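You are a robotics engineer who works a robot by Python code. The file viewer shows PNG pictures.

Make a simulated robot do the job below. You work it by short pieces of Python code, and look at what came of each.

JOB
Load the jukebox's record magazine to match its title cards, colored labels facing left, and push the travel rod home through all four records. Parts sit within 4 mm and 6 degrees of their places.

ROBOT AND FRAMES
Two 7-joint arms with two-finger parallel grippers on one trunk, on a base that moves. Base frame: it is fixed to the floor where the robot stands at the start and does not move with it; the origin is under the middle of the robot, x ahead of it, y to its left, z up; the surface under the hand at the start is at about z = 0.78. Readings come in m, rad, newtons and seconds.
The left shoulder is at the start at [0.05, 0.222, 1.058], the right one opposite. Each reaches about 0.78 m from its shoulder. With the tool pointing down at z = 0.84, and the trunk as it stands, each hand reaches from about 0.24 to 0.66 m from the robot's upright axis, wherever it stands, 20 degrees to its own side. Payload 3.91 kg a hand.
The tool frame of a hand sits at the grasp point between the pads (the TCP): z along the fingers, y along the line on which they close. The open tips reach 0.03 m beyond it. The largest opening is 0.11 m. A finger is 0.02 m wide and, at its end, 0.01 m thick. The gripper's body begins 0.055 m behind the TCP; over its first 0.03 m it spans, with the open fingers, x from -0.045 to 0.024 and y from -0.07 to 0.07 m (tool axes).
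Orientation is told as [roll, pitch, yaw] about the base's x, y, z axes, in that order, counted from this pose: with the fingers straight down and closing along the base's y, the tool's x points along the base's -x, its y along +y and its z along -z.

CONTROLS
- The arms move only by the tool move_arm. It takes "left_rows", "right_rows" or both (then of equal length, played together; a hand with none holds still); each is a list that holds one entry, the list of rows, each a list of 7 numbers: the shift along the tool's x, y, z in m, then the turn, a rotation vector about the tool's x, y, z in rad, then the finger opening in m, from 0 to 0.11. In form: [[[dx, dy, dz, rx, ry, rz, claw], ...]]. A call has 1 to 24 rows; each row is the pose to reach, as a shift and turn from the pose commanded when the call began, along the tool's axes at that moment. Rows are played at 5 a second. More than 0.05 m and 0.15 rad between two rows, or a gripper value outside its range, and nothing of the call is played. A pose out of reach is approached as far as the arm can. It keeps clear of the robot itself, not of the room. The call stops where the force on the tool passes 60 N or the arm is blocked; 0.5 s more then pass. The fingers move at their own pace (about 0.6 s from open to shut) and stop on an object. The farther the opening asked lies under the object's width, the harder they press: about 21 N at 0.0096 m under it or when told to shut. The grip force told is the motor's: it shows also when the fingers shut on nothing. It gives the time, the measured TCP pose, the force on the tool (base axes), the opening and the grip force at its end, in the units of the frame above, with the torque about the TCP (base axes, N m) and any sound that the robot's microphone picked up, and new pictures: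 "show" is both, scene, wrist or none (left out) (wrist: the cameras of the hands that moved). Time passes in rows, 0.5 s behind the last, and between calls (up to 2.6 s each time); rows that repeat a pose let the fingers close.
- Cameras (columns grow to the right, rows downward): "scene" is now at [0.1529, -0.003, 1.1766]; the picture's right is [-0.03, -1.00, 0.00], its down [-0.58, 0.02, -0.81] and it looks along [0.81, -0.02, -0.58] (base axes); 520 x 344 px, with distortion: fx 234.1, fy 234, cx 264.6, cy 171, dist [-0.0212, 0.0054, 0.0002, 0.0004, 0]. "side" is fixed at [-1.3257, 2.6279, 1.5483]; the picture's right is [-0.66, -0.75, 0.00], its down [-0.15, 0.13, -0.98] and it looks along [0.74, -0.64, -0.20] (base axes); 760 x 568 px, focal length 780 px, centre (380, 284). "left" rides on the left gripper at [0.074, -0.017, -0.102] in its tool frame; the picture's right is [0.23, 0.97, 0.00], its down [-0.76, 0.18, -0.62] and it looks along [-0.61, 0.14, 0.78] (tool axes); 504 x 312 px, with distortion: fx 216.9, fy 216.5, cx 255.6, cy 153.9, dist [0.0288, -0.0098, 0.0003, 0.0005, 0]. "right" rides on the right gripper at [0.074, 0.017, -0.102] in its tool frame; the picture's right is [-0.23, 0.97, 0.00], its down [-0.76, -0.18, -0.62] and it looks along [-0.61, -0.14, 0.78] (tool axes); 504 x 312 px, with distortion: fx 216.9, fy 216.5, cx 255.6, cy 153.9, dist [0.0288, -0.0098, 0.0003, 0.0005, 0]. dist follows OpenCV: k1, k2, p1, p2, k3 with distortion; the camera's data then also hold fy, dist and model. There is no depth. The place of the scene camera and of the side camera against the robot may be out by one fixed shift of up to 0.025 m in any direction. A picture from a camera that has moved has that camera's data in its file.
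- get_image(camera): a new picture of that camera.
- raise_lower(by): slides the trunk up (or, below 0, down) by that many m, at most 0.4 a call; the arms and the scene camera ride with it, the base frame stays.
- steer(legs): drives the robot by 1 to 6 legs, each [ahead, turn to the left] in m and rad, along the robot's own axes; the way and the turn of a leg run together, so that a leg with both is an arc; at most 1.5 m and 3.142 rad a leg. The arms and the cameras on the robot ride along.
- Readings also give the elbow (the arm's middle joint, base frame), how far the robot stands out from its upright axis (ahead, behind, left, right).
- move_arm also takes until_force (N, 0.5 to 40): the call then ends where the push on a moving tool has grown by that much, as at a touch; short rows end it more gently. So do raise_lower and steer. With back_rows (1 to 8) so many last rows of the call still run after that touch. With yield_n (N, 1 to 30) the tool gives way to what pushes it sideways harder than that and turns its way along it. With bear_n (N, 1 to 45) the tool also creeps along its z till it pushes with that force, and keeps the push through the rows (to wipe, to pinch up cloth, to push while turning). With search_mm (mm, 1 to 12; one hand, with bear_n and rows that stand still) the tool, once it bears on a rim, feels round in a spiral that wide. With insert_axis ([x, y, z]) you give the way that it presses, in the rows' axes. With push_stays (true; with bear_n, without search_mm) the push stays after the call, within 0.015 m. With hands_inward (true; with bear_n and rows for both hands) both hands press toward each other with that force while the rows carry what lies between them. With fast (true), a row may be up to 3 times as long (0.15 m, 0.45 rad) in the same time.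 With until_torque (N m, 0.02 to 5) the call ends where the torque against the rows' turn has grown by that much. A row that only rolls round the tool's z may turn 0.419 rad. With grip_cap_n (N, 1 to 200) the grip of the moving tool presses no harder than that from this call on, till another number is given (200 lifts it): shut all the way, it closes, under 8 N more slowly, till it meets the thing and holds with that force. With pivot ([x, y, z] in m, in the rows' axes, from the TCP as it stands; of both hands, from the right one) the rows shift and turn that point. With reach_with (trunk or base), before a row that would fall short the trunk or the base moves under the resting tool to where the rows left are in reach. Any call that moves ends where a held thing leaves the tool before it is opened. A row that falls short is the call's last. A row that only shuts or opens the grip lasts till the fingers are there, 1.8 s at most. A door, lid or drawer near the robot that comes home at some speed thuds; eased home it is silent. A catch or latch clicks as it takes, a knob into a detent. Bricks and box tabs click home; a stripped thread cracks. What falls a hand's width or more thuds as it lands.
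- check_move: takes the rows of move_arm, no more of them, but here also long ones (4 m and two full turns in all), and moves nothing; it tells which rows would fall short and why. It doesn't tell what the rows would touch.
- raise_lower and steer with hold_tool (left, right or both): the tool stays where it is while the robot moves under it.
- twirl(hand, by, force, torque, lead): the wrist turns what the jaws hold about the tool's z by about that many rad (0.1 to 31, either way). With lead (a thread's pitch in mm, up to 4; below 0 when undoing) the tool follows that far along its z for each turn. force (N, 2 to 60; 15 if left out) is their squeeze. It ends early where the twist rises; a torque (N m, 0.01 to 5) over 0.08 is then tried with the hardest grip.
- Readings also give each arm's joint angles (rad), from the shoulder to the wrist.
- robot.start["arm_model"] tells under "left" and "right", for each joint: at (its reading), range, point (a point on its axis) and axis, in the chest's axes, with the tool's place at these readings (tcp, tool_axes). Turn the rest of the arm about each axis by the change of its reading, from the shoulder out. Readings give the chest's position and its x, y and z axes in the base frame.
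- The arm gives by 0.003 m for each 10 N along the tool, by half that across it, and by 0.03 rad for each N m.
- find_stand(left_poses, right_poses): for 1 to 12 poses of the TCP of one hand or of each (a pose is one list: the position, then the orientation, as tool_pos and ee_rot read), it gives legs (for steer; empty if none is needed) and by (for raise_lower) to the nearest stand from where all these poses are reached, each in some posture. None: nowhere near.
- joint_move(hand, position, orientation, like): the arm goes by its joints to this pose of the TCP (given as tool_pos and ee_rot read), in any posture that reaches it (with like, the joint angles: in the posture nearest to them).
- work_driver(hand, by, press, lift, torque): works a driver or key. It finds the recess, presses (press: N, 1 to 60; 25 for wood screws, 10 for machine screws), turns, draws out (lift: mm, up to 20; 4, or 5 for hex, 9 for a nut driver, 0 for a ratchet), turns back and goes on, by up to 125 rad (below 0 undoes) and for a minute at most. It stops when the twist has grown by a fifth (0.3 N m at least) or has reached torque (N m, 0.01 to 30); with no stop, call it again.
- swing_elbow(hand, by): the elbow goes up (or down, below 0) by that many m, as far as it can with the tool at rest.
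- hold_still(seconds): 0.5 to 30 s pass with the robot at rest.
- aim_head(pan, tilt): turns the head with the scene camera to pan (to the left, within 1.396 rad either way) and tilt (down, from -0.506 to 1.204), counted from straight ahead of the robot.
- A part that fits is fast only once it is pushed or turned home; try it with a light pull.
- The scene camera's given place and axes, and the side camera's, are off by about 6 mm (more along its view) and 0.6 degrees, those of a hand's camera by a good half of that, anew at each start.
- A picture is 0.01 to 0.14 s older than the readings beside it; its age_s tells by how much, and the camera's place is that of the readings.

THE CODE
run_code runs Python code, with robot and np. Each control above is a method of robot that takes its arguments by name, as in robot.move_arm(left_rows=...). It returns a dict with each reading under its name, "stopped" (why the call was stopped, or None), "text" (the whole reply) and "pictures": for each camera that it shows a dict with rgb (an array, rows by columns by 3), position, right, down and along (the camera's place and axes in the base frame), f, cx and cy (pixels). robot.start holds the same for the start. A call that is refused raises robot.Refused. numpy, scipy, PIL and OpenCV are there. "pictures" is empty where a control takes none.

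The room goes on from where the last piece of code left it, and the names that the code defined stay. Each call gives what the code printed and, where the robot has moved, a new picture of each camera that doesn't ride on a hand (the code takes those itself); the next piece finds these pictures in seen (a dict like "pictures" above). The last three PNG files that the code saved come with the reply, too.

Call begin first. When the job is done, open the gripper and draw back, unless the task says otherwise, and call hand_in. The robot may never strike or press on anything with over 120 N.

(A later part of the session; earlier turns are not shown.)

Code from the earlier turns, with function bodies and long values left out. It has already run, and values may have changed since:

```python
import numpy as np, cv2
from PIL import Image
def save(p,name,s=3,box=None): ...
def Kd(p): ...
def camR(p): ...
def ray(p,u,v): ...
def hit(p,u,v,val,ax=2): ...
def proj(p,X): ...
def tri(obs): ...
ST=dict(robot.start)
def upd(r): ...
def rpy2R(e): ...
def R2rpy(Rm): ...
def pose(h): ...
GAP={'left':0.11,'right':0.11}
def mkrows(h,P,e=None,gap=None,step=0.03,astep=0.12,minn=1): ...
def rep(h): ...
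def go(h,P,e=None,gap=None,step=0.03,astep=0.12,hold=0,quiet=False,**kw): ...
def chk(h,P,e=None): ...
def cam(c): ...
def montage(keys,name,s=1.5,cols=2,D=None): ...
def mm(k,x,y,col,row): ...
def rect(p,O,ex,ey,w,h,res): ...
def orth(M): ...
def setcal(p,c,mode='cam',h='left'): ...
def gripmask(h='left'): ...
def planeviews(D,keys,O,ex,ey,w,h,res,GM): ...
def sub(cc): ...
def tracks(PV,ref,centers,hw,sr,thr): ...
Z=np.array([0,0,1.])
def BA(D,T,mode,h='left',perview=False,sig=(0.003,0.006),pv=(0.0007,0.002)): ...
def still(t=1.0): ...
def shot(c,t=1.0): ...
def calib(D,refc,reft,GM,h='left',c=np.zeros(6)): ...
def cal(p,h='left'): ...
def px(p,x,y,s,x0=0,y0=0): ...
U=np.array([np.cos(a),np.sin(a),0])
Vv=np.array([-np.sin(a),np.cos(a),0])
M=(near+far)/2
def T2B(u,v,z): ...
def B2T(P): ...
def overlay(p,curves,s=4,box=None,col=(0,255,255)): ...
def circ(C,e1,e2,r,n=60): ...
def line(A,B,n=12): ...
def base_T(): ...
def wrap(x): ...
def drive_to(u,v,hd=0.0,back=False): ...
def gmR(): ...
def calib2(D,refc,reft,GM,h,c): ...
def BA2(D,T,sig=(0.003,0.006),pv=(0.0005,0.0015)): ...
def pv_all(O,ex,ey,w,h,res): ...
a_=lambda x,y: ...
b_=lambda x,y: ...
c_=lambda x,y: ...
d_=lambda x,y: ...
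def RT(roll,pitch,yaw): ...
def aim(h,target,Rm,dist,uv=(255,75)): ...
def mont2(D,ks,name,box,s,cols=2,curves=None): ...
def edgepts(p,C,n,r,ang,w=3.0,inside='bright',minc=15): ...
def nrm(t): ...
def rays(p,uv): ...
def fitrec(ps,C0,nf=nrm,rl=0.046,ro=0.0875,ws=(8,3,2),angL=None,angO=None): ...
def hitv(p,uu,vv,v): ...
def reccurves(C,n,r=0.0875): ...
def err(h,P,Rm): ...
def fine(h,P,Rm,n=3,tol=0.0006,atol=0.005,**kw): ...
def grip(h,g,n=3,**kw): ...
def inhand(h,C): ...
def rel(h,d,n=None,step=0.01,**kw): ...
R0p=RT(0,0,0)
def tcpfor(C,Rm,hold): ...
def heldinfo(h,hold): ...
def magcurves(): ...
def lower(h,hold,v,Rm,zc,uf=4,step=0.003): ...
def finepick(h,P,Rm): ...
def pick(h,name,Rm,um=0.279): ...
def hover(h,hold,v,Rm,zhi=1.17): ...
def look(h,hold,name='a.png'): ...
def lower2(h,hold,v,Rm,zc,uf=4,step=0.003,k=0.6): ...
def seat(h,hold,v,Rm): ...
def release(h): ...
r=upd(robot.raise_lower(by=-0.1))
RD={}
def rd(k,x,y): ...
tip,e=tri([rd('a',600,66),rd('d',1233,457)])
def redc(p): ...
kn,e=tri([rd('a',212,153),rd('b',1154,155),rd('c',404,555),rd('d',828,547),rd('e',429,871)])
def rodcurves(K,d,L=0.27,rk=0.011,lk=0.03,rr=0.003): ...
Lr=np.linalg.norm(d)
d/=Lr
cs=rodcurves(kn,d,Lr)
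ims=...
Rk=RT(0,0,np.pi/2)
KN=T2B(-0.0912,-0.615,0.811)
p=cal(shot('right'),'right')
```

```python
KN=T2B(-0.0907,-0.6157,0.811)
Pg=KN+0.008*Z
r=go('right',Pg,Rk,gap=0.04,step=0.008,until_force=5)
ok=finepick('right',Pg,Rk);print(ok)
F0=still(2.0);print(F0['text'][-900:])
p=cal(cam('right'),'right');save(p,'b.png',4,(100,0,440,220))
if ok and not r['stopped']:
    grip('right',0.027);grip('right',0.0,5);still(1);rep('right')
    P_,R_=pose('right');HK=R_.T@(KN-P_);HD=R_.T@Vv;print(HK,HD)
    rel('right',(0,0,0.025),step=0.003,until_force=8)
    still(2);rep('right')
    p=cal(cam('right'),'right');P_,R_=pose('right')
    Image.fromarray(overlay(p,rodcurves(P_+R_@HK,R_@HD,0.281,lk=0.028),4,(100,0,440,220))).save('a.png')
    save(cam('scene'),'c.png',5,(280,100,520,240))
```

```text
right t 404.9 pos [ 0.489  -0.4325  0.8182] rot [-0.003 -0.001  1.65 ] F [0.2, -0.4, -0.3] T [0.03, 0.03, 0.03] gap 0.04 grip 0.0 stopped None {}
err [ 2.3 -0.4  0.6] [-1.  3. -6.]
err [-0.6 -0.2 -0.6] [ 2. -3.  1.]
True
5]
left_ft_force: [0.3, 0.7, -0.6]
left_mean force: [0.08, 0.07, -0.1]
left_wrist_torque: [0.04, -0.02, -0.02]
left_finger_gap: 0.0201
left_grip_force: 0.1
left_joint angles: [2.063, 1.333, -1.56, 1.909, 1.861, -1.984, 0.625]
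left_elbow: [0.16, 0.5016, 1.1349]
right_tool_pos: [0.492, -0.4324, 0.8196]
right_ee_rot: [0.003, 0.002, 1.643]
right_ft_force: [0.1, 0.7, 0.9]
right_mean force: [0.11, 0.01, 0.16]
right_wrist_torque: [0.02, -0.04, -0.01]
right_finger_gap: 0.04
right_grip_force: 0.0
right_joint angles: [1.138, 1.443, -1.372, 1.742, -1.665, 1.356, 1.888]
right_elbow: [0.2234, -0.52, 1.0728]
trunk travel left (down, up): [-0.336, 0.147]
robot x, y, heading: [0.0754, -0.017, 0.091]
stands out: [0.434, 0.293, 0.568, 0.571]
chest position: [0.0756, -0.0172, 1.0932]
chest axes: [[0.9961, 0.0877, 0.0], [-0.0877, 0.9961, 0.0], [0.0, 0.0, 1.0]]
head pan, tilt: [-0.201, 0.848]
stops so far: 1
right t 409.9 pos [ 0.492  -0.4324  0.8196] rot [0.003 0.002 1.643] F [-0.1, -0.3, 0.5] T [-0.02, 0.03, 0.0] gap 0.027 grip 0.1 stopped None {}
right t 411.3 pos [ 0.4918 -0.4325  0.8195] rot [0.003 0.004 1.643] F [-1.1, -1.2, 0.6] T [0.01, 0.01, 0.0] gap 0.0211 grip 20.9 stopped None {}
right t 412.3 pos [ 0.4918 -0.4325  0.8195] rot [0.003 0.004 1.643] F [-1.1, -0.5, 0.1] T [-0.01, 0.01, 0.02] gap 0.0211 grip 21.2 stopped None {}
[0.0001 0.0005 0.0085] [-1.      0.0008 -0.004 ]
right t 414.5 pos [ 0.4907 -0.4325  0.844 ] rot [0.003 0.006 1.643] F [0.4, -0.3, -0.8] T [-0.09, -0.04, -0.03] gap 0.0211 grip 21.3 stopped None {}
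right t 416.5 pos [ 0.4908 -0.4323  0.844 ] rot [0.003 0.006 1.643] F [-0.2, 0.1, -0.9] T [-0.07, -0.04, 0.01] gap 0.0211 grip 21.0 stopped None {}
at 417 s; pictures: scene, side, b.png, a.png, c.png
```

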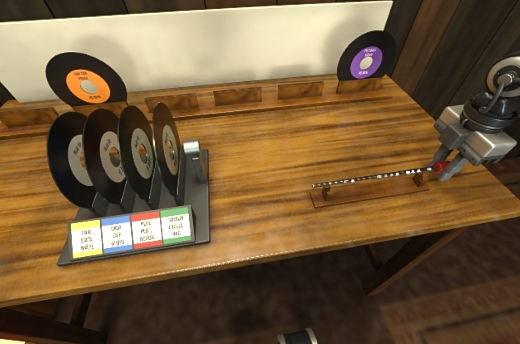

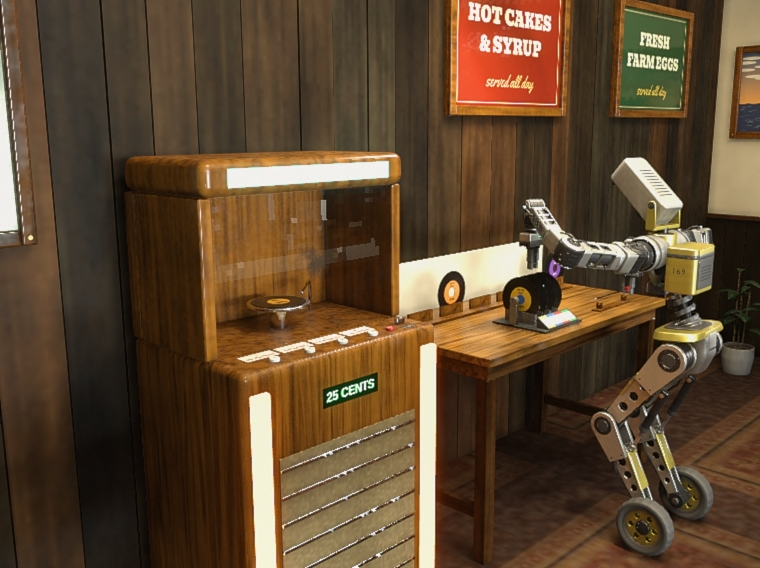

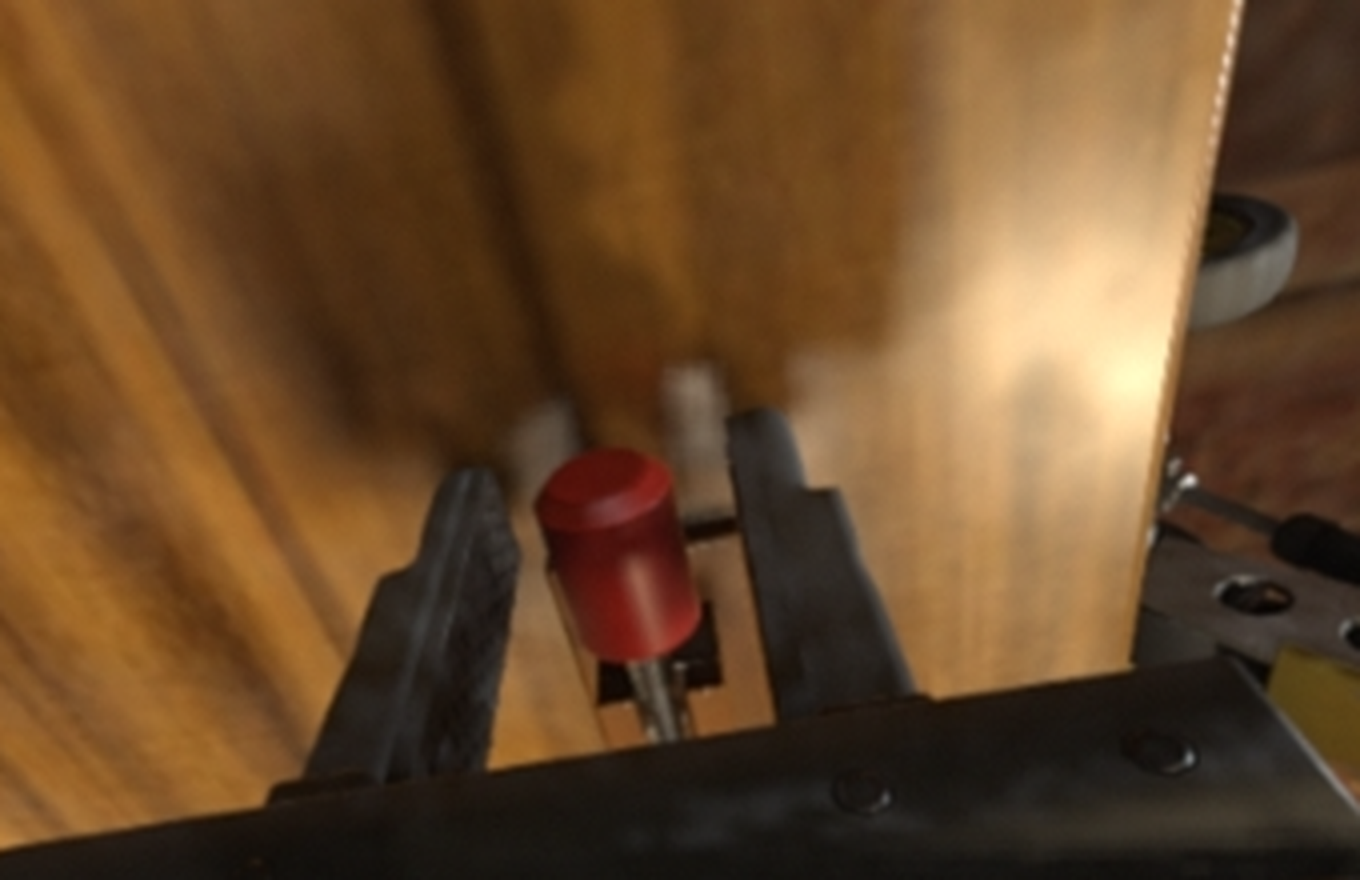

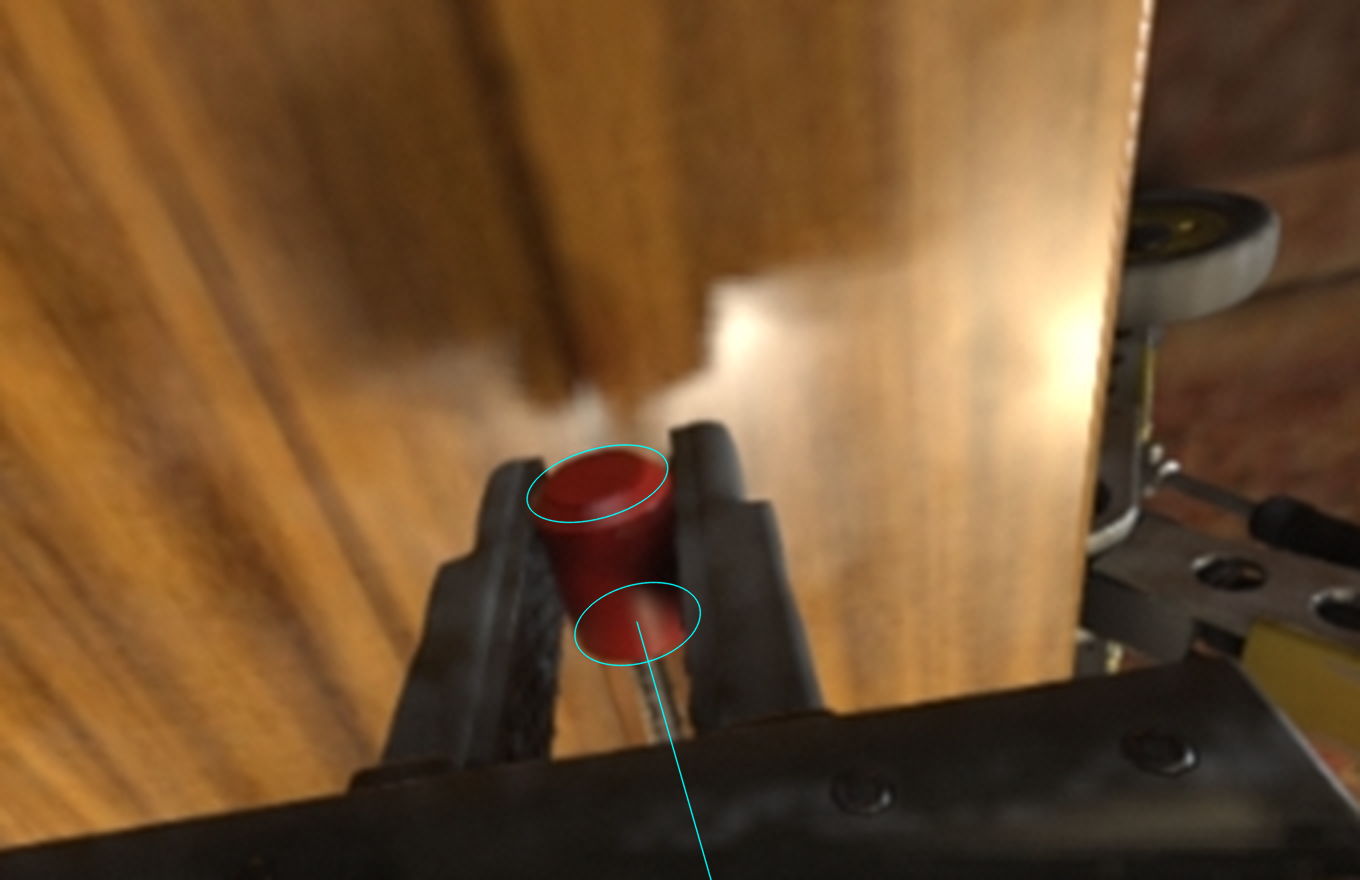

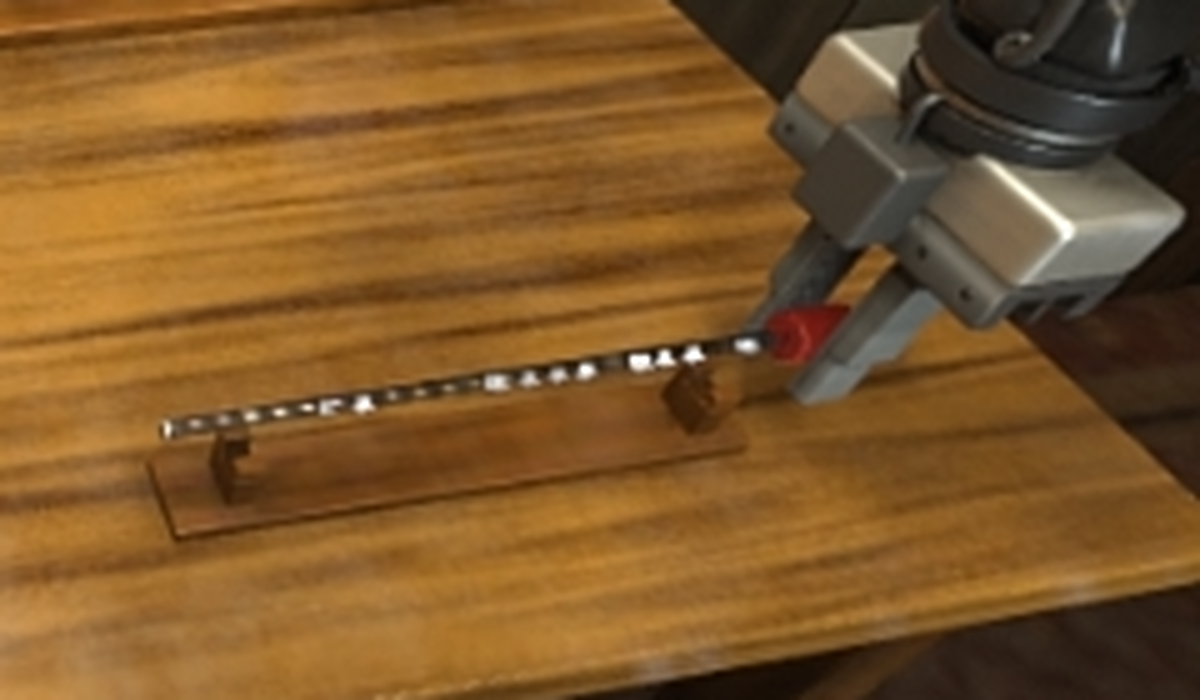

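```python
s1=cam('scene');still(6);s2=cam('scene')
Image.fromarray(np.vstack([overlay(s,[],10,(300,165,400,205)) for s in (s1,s2)])).save('a.png')
print(s1['position'],s2['position'])
```

```text
[ 0.214  -0.0241  1.1878] [ 0.214  -0.0241  1.1878]
at 423 s; pictures: scene, side, a.png
```

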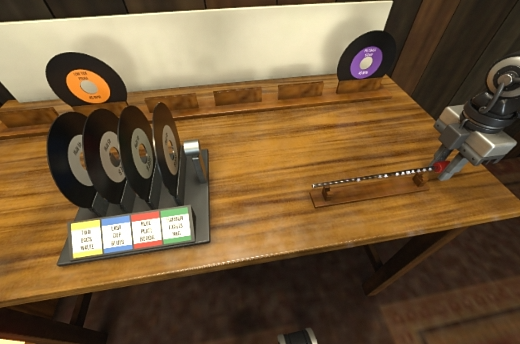

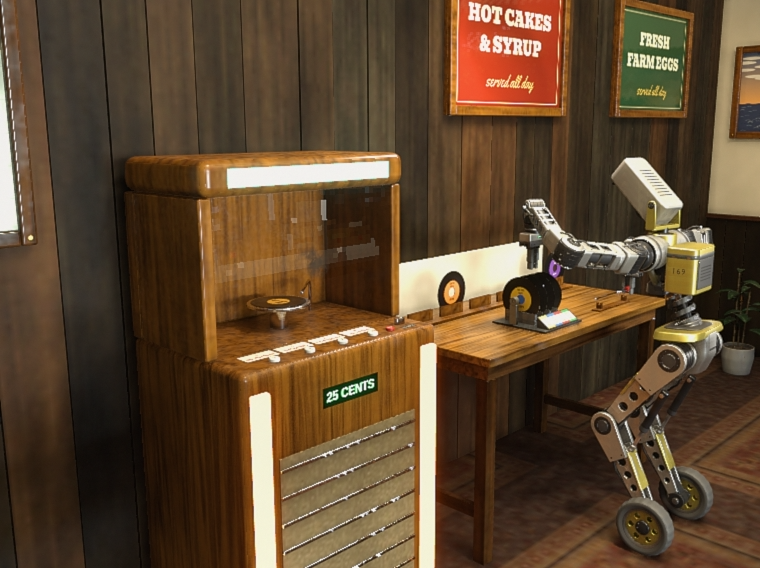

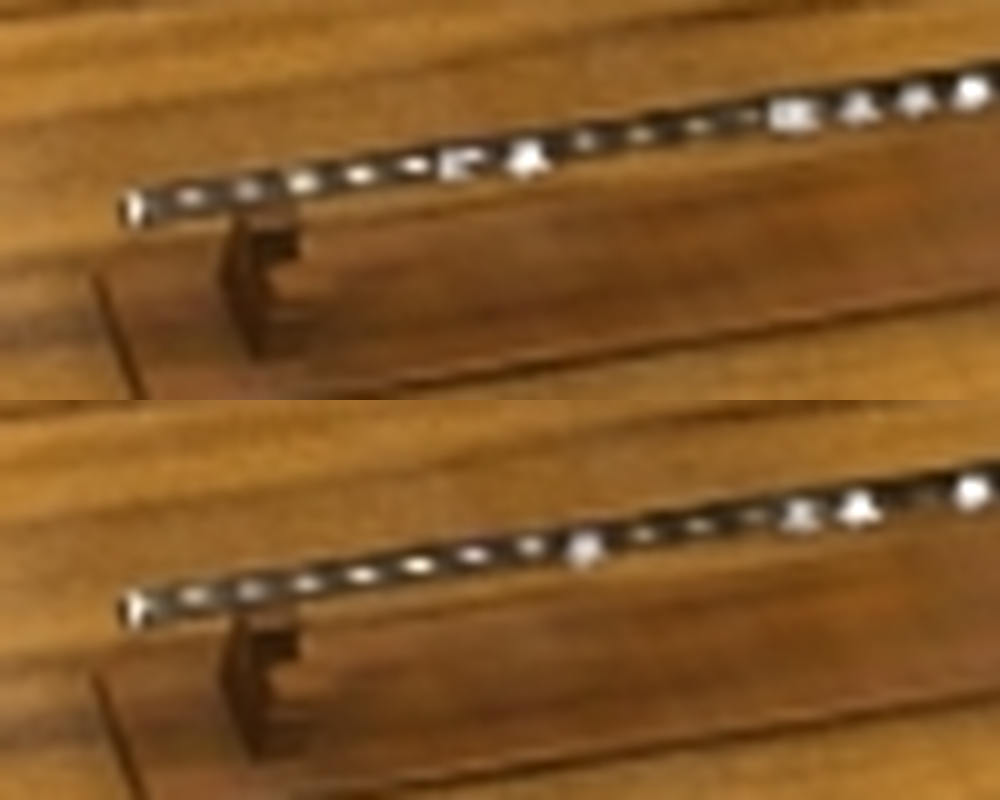

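```python
go('right',T2B(-0.09,-0.6157,0.895),Rk,step=0.008)
go('right',T2B(0,-0.44,0.894),Rk,step=0.012)
GAP['left']=0.11
tgt=T2B(0,-0.16,0.885)
go('left',T2B(-0.10,0.0,1.09),R0p)
LV={};LP={}
for k,(pit,dist) in {'top':(0.1,0.25),'front':(-0.7,0.24)}.items():
    Rm=RT(0,pit,0);P=aim('left',tgt,Rm,dist,(255,80));LP[k]=(P,Rm);print(k,B2T(P),chk('left',P,Rm))
```

```text
right t 424.3 pos [ 0.4914 -0.4326  0.8951] rot [ 0.001 -0.001  1.643] F [-0.4, -0.6, -2.4] T [-0.1, -0.01, -0.02] gap 0.0211 grip 21.0 stopped None {}
right t 428.1 pos [ 0.5695 -0.2518  0.8946] rot [ 0.    -0.006  1.645] F [-0.7, 0.2, -0.6] T [-0.11, -0.01, 0.0] gap 0.0211 grip 21.1 stopped None {}
left t 430.1 pos [0.4372 0.1813 1.0921] rot [0.001 0.002 0.07 ] F [-0.6, 0.1, 1.2] T [0.01, 0.0, -0.03] gap 0.1099 grip 0.0 stopped None {}
top [ 0.002  -0.165   1.0183] every row is in reach
front [-0.0857 -0.1642  0.9742] every row is in reach
at 430 s; pictures: scene, side
```

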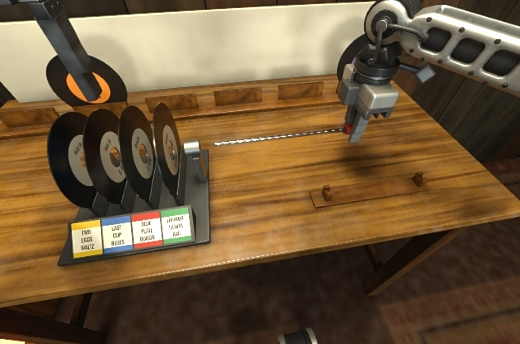

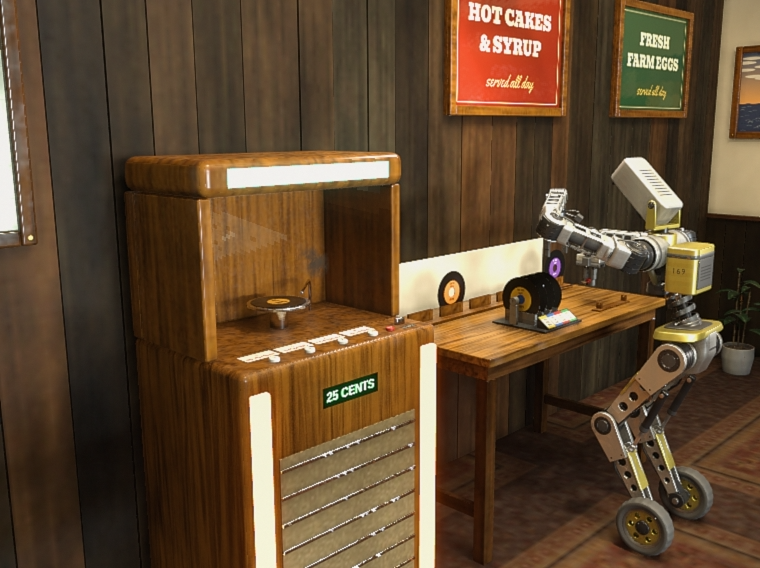

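```python
for k in LP: LP[k]=(LP[k][0]-0.025*Vv,LP[k][1])
def rodmodel():
    P_,R_=pose('right');return P_+R_@HK,R_@HD
go('left',LP['top'][0]+0.05*Z,LP['top'][1],quiet=True)
for k in ['top','front']:
    go('left',*LP[k],until_force=6);LV[k]=cal(shot('left'));print(ST['left_elbow'])
K_,d_r=rodmodel();print(B2T(K_),B2T(K_+0.281*d_r))
cs=magcurves()[8:10]+rodcurves(K_,d_r,0.281,lk=0.028)[2:]
mont2(LV,['top','front'],'a.png',(100,20,400,140),5,1,cs)
```

```text
left t 434.5 pos [ 0.553  -0.0012  1.0191] rot [-0.001  0.095  0.077] F [0.0, 0.1, -1.4] T [-0.01, 0.0, 0.0] gap 0.1099 grip 0.0 stopped None {}
[0.3925, 0.2243, 1.1764]
left t 439.9 pos [ 0.4664 -0.0056  0.974 ] rot [-0.001 -0.703  0.075] F [0.5, -0.5, 0.1] T [0.03, 0.02, 0.01] gap 0.1099 grip 0.1 stopped None {}
[0.368, 0.2515, 1.225]
[-0.0002 -0.4411  0.8862] [-0.0008 -0.1602  0.8896]
at 441 s; pictures: scene, side, a.png
```

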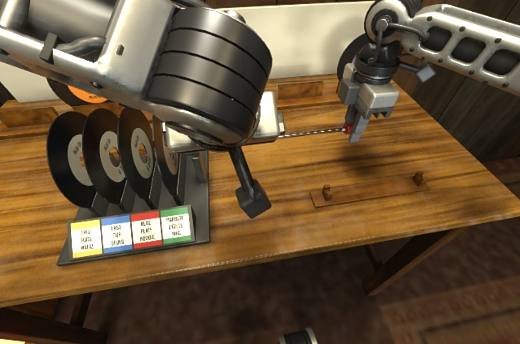

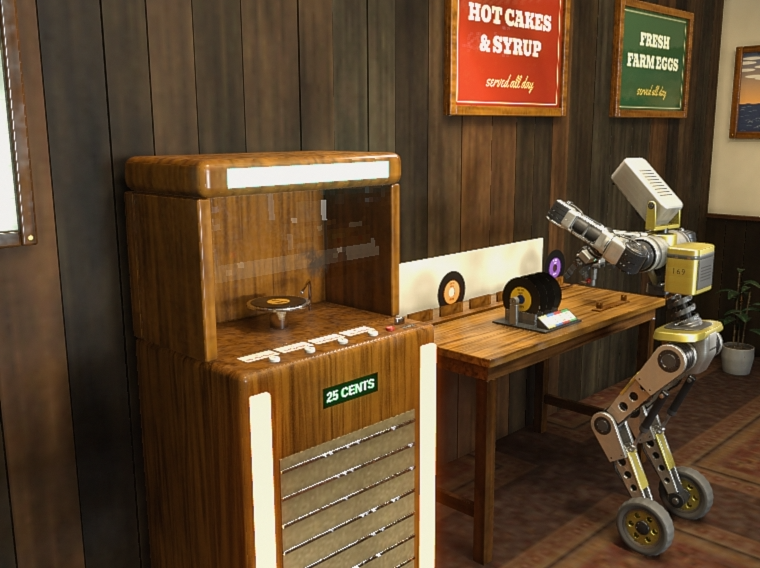

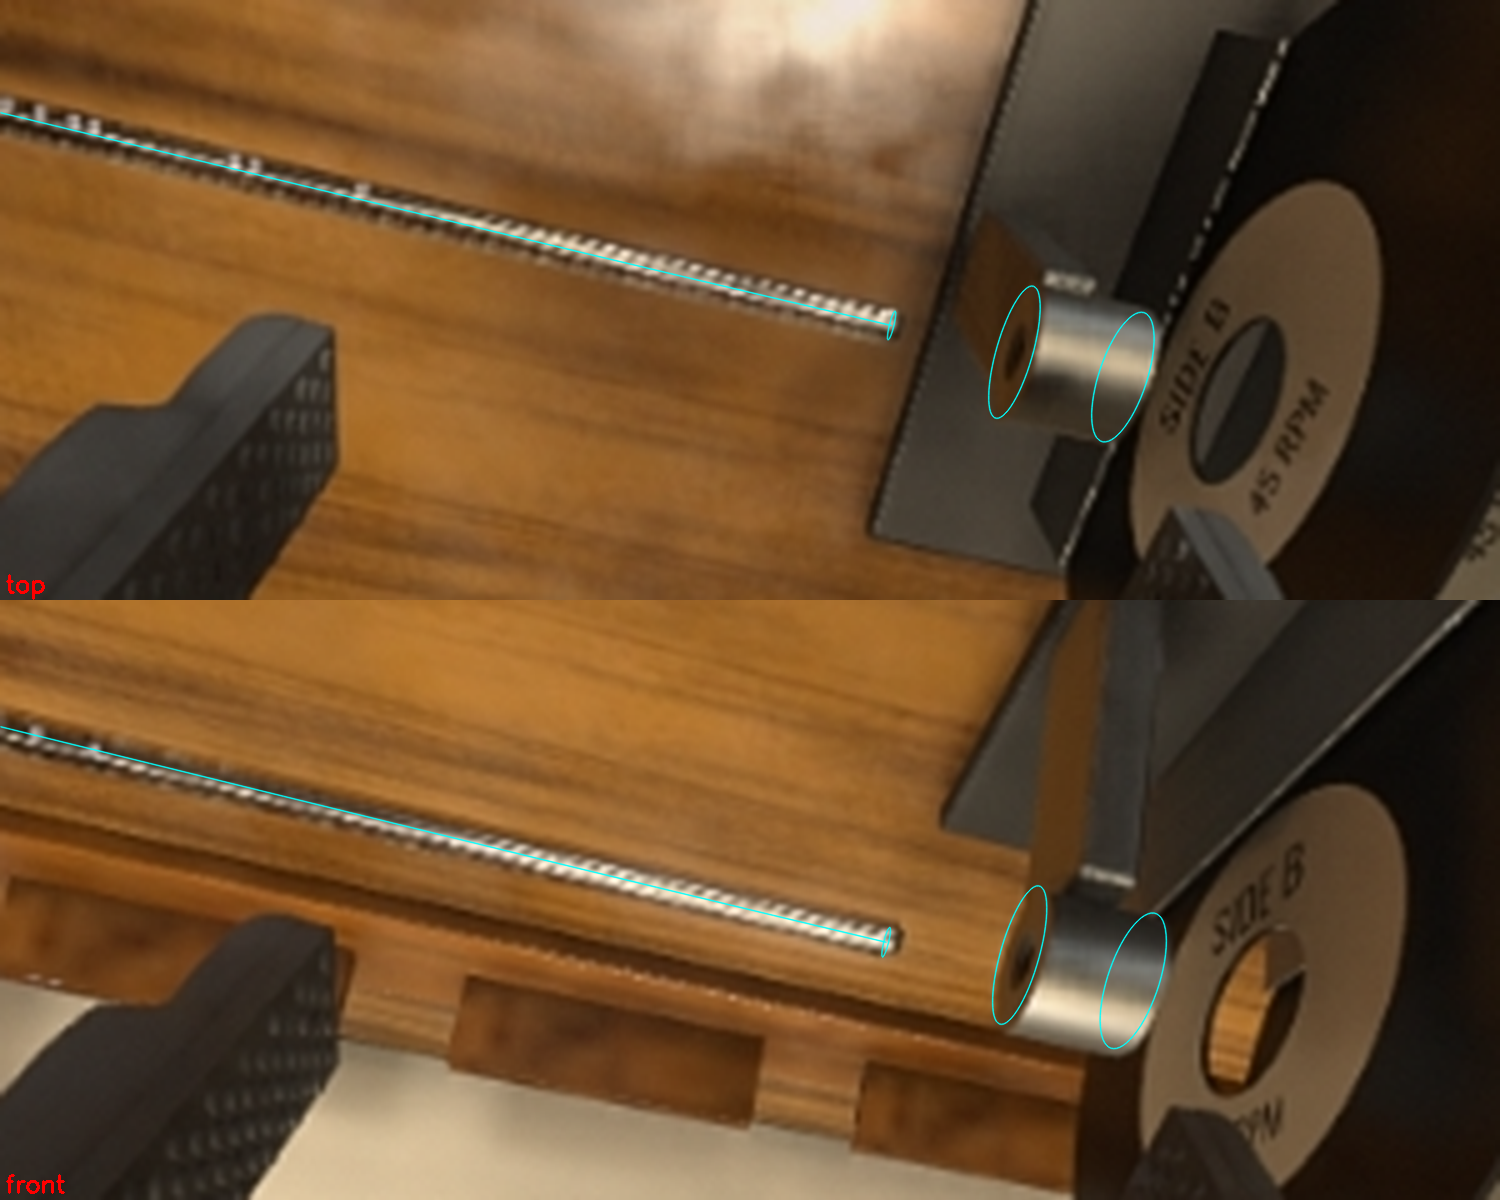

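```python
t_=lambda x,y:px(LV['top'],x,y,5,100,20);f_=lambda x,y:px(LV['front'],x,y-600,5,100,20)
TP,e=tri([t_(896,325),f_(899,941)]);print('tip',B2T(TP),e)
BP,e=tri([t_(1015,352),f_(1021,958)]);print('bush',B2T(BP),e)
def rodline(p1,a1,b1,p2,a2,b2):
    pl=[]
    for p,a_,b_ in((p1,a1,b1),(p2,a2,b2)):
        o,r1=ray(*a_);_,r2=ray(*b_);n=np.cross(r1,r2);pl.append((n,n@o))
    return lambda v: B2T(np.linalg.solve(np.array([pl[0][0],pl[1][0],Vv]),[pl[0][1],pl[1][1],M@Vv+v]))
f=rodline(0,t_(896,325),t_(5,118),0,f_(899,941),f_(5,732))
print([f(v) for v in(-0.16,-0.3,-0.44)])
save(LV['front'],'a.png',12,(260,65,350,120))
```

```text
tip [-0.0009 -0.1582  0.8887] [0.8, 0.8]
bush [-0.0002 -0.1305  0.886 ] [0.2, 0.2]
[array([-0.0008, -0.16  ,  0.8887]), array([ 0.0001, -0.3   ,  0.8882]), array([ 0.0009, -0.44  ,  0.8876])]
at 441 s; pictures: a.png
```

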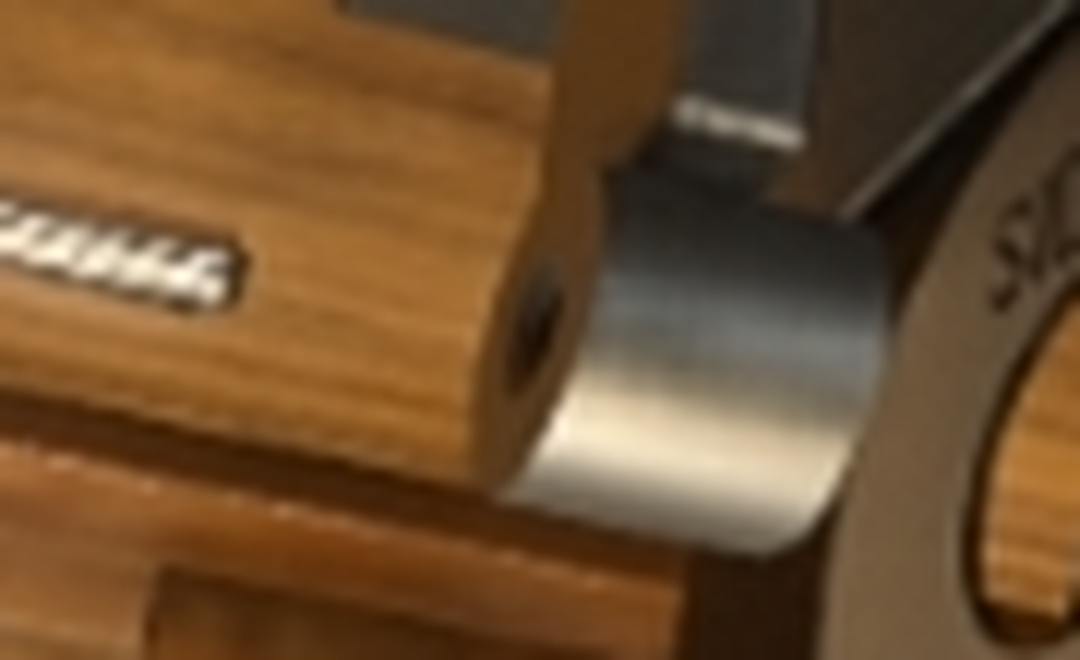

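```python
P_,R_=pose('right');HT=R_.T@(TP-P_);K2=T2B(*f(-0.441));HK=R_.T@(K2-P_);HD=(HT-HK)/np.linalg.norm(HT-HK);LR=np.linalg.norm(HT-HK);print(HK,HT,LR)
def rodinfo():
    P_,R_=pose('right');print('knob',B2T(P_+R_@HK),'tip',B2T(P_+R_@HT),'F(u,v,z)',np.array([np.dot(ST['right_ft_force'],x) for x in (U,Vv,Z)]).round(1),'T',np.array([np.dot(ST['right_wrist_torque'],x) for x in (U,Vv,Z)]).round(2))
rel('right',(0.0003,0.021,-0.0025),step=0.004,until_force=4)
still(1);rodinfo()
p=cal(cam('left'));K_,d_r=rodmodel()
Image.fromarray(overlay(p,[circ(BP,U,Z,0.0145),line(BP-0.05*Vv,BP)],12,(250,60,350,120))).save('a.png')
Image.fromarray(overlay(p,rodcurves(K_,d_r,LR)[2:],12,(250,60,350,120))).save('b.png')
```

```text
[-0.     -0.0007  0.0071] [-0.2829  0.0008  0.0083] 0.2828536567905553
right t 442.5 pos [ 0.5689 -0.2311  0.8923] rot [ 0.    -0.004  1.644] F [-0.1, 0.5, -1.5] T [-0.08, 0.02, 0.0] gap 0.0211 grip 21.1 stopped None {}
knob [ 0.0021 -0.4204  0.8854] tip [ 0.0012 -0.1376  0.8862] F(u,v,z) [ 0.6 -0.1 -2.1] T [-0.06 -0.03 -0.02]
at 444 s; pictures: scene, side, a.png, b.png
```

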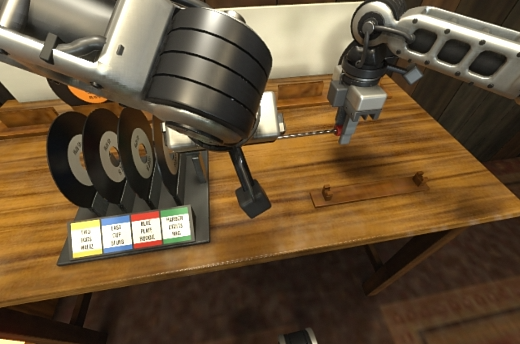

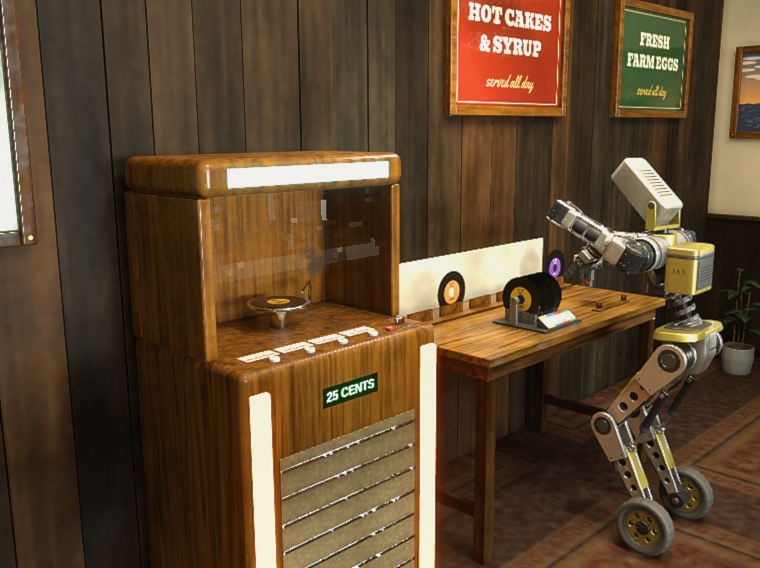

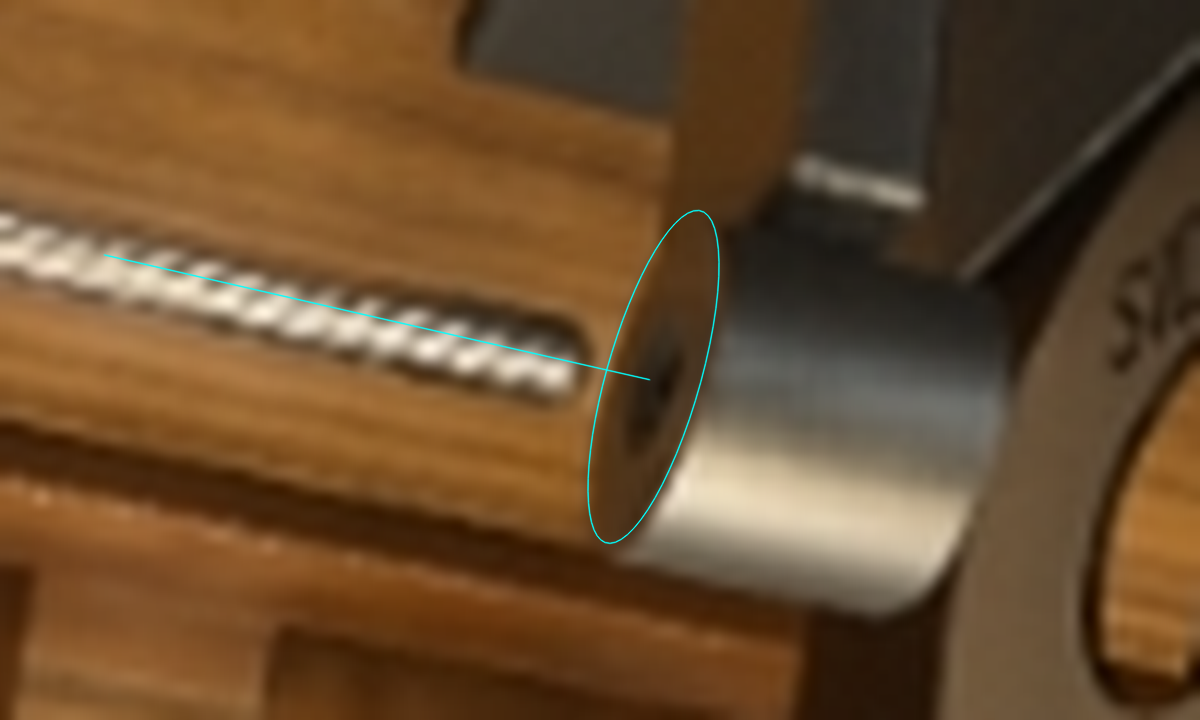

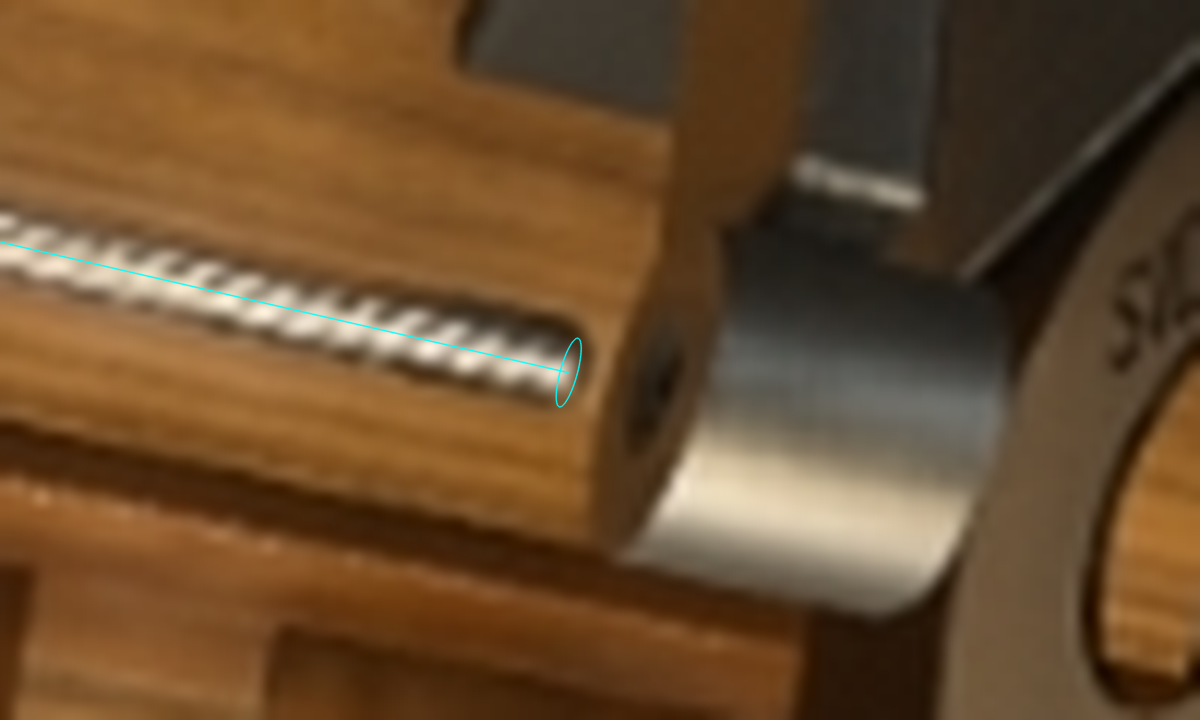

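```python
r=rel('right',(-0.0008,0.045,0.0002),step=0.002,until_force=5)
still(1);rodinfo();print(ST.get('right_mean force'))
p=cal(cam('left'));K_,d_r=rodmodel()
Image.fromarray(overlay(p,rodcurves(K_,d_r,LR)[2:],8,(240,40,400,140))).save('a.png')
```

```text
right t 448.5 pos [ 0.564  -0.1863  0.8914] rot [-0.001 -0.005  1.643] F [0.9, -0.4, -0.2] T [-0.05, 0.01, -0.02] gap 0.0211 grip 21.1 stopped None {}
knob [ 0.0003 -0.3752  0.8842] tip [-0.0009 -0.0924  0.8845] F(u,v,z) [ 0.1  0.6 -1.3] T [ 0.02 -0.   -0.06]
[0.32, -0.25, -0.39]
at 450 s; pictures: scene, side, a.png
```

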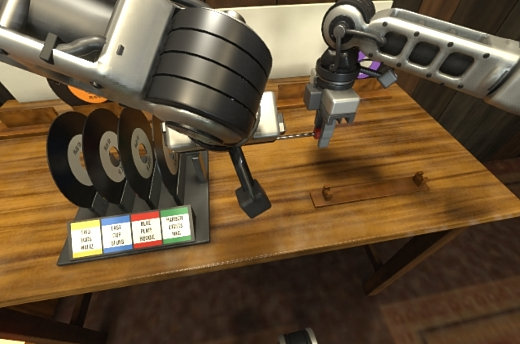

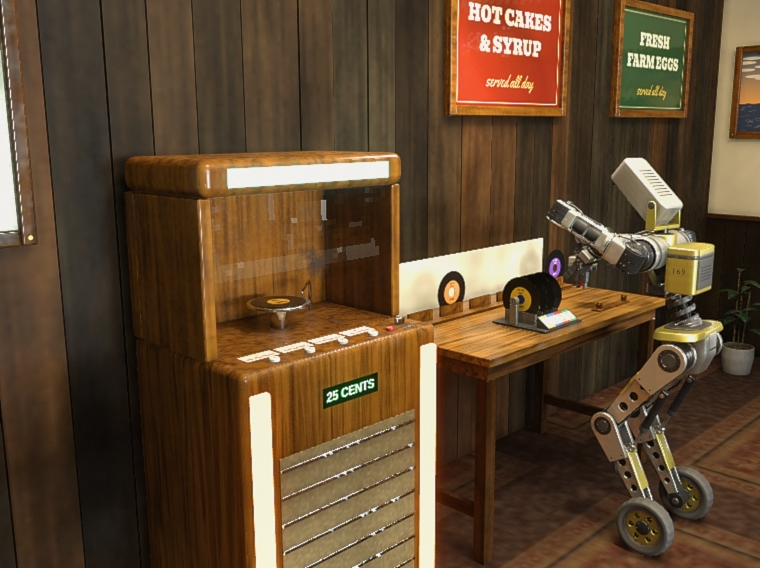

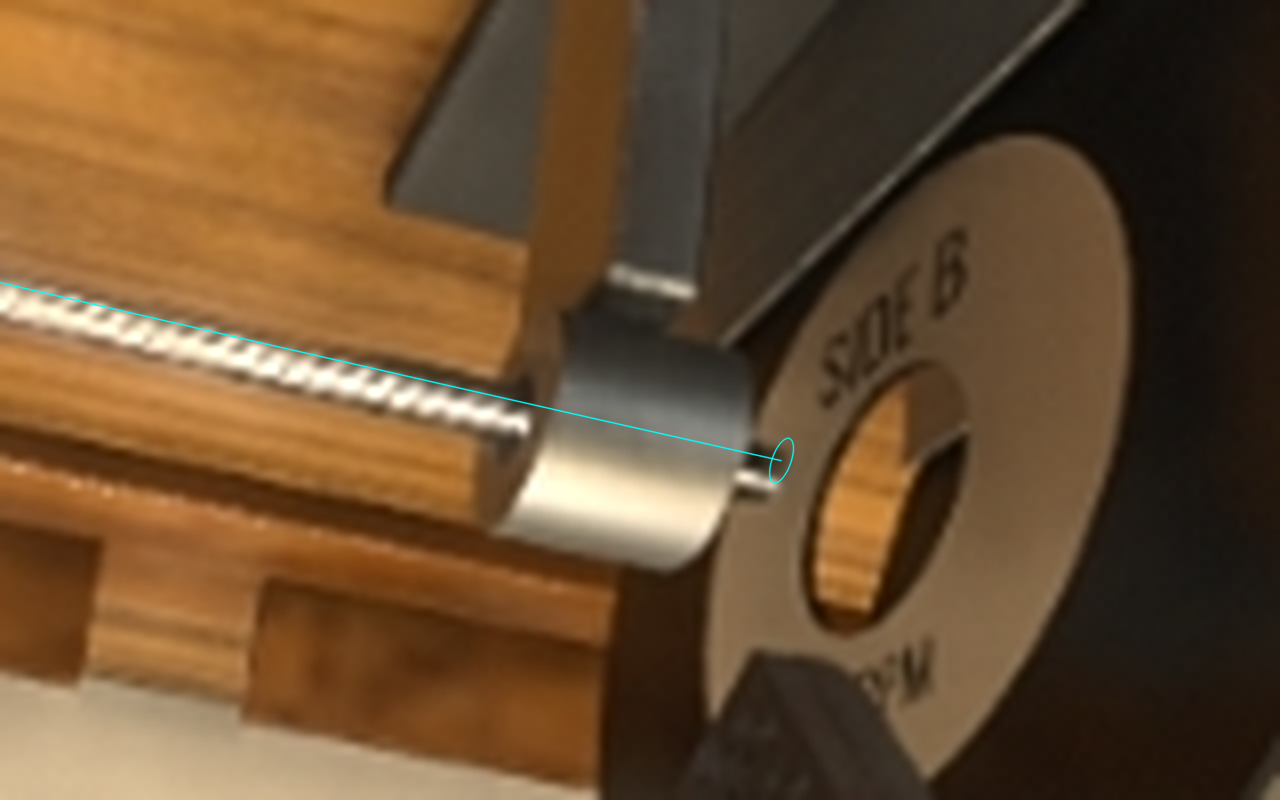

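```python
P_,R_=pose('left')
go('left',P_+0.10*Z,RT(0,-0.4,0),step=0.015)
Rm=RT(0,-0.3,0);P=aim('left',T2B(0,0.095,0.885),Rm,0.27,(250,80));print(B2T(P))
go('left',[*P[:2],1.08],Rm,step=0.025);go('left',P,Rm,step=0.015,until_force=6)
AX=np.array([0.0,0.8856])
def feed(vtip,uf=6,step=0.003,k=0.6):
    P_,R_=pose('right');kb=B2T(P_+R_@HK);tb=B2T(P_+R_@HT)
    r=rel('right',(k*(AX[0]-kb[0]),vtip-tb[1],k*(AX[1]-kb[2])),step=step,until_force=uf,quiet=True)
    txt=[l for l in r['text'].split('\n') if 'sound' in l or 'click' in l];print(txt) if txt else None
    still(1);rodinfo();print('  mean',ST.get('right_mean force'));return r['stopped']
for vt in(-0.05,0.0,0.05,0.095):
    if feed(vt): break
p=cal(shot('left'));K_,d_r=rodmodel()
Image.fromarray(overlay(p,rodcurves(K_,d_r,LR)[2:]+magcurves()[10:],6,(130,10,370,150))).save('a.png');save(p,'b.png',6,(130,10,370,150))
```

```text
left t 451.4 pos [ 0.4648 -0.0051  1.0729] rot [ 0.002 -0.396  0.067] F [-0.4, -0.6, 0.8] T [0.0, -0.02, -0.01] gap 0.1099 grip 0.0 stopped None {}
[-0.0632  0.0943  1.0241]
left t 454.3 pos [0.4657 0.2772 1.081 ] rot [-0.003 -0.304  0.077] F [0.0, -0.1, -0.1] T [-0.02, 0.02, -0.02] gap 0.1099 grip 0.0 stopped None {}
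left t 457.0 pos [0.4683 0.2761 1.0244] rot [ 0.002 -0.298  0.076] F [0.1, -0.1, 0.4] T [0.0, 0.04, 0.03] gap 0.1099 grip 0.0 stopped None {}
knob [ 0.0008 -0.3317  0.8859] tip [-0.0004 -0.0489  0.8856] F(u,v,z) [ 0.1  1.1 -1. ] T [-0.11 -0.    0.02]
  mean [0.0, -0.28, -1.25]
knob [ 0.0005 -0.2839  0.8867] tip [-0.0005 -0.001   0.8872] F(u,v,z) [ 0.9 -0.3 -0.3] T [ 0.05  0.03 -0.15]
  mean [0.95, -0.42, -0.37]
knob [-0.0008 -0.2314  0.8865] tip [-0.0017  0.0514  0.887 ] F(u,v,z) [ 2.1 -0.5  0.6] T [ 0.06 -0.01 -0.18]
  mean [1.61, -0.11, 0.69]
knob [-0.     -0.1882  0.8852] tip [-0.0021  0.0946  0.8869] F(u,v,z) [ 1.  -1.8  2.4] T [ 0.1   0.   -0.07]
  mean [1.78, -1.01, 2.48]
at 476 s; pictures: scene, side, a.png, b.png
```

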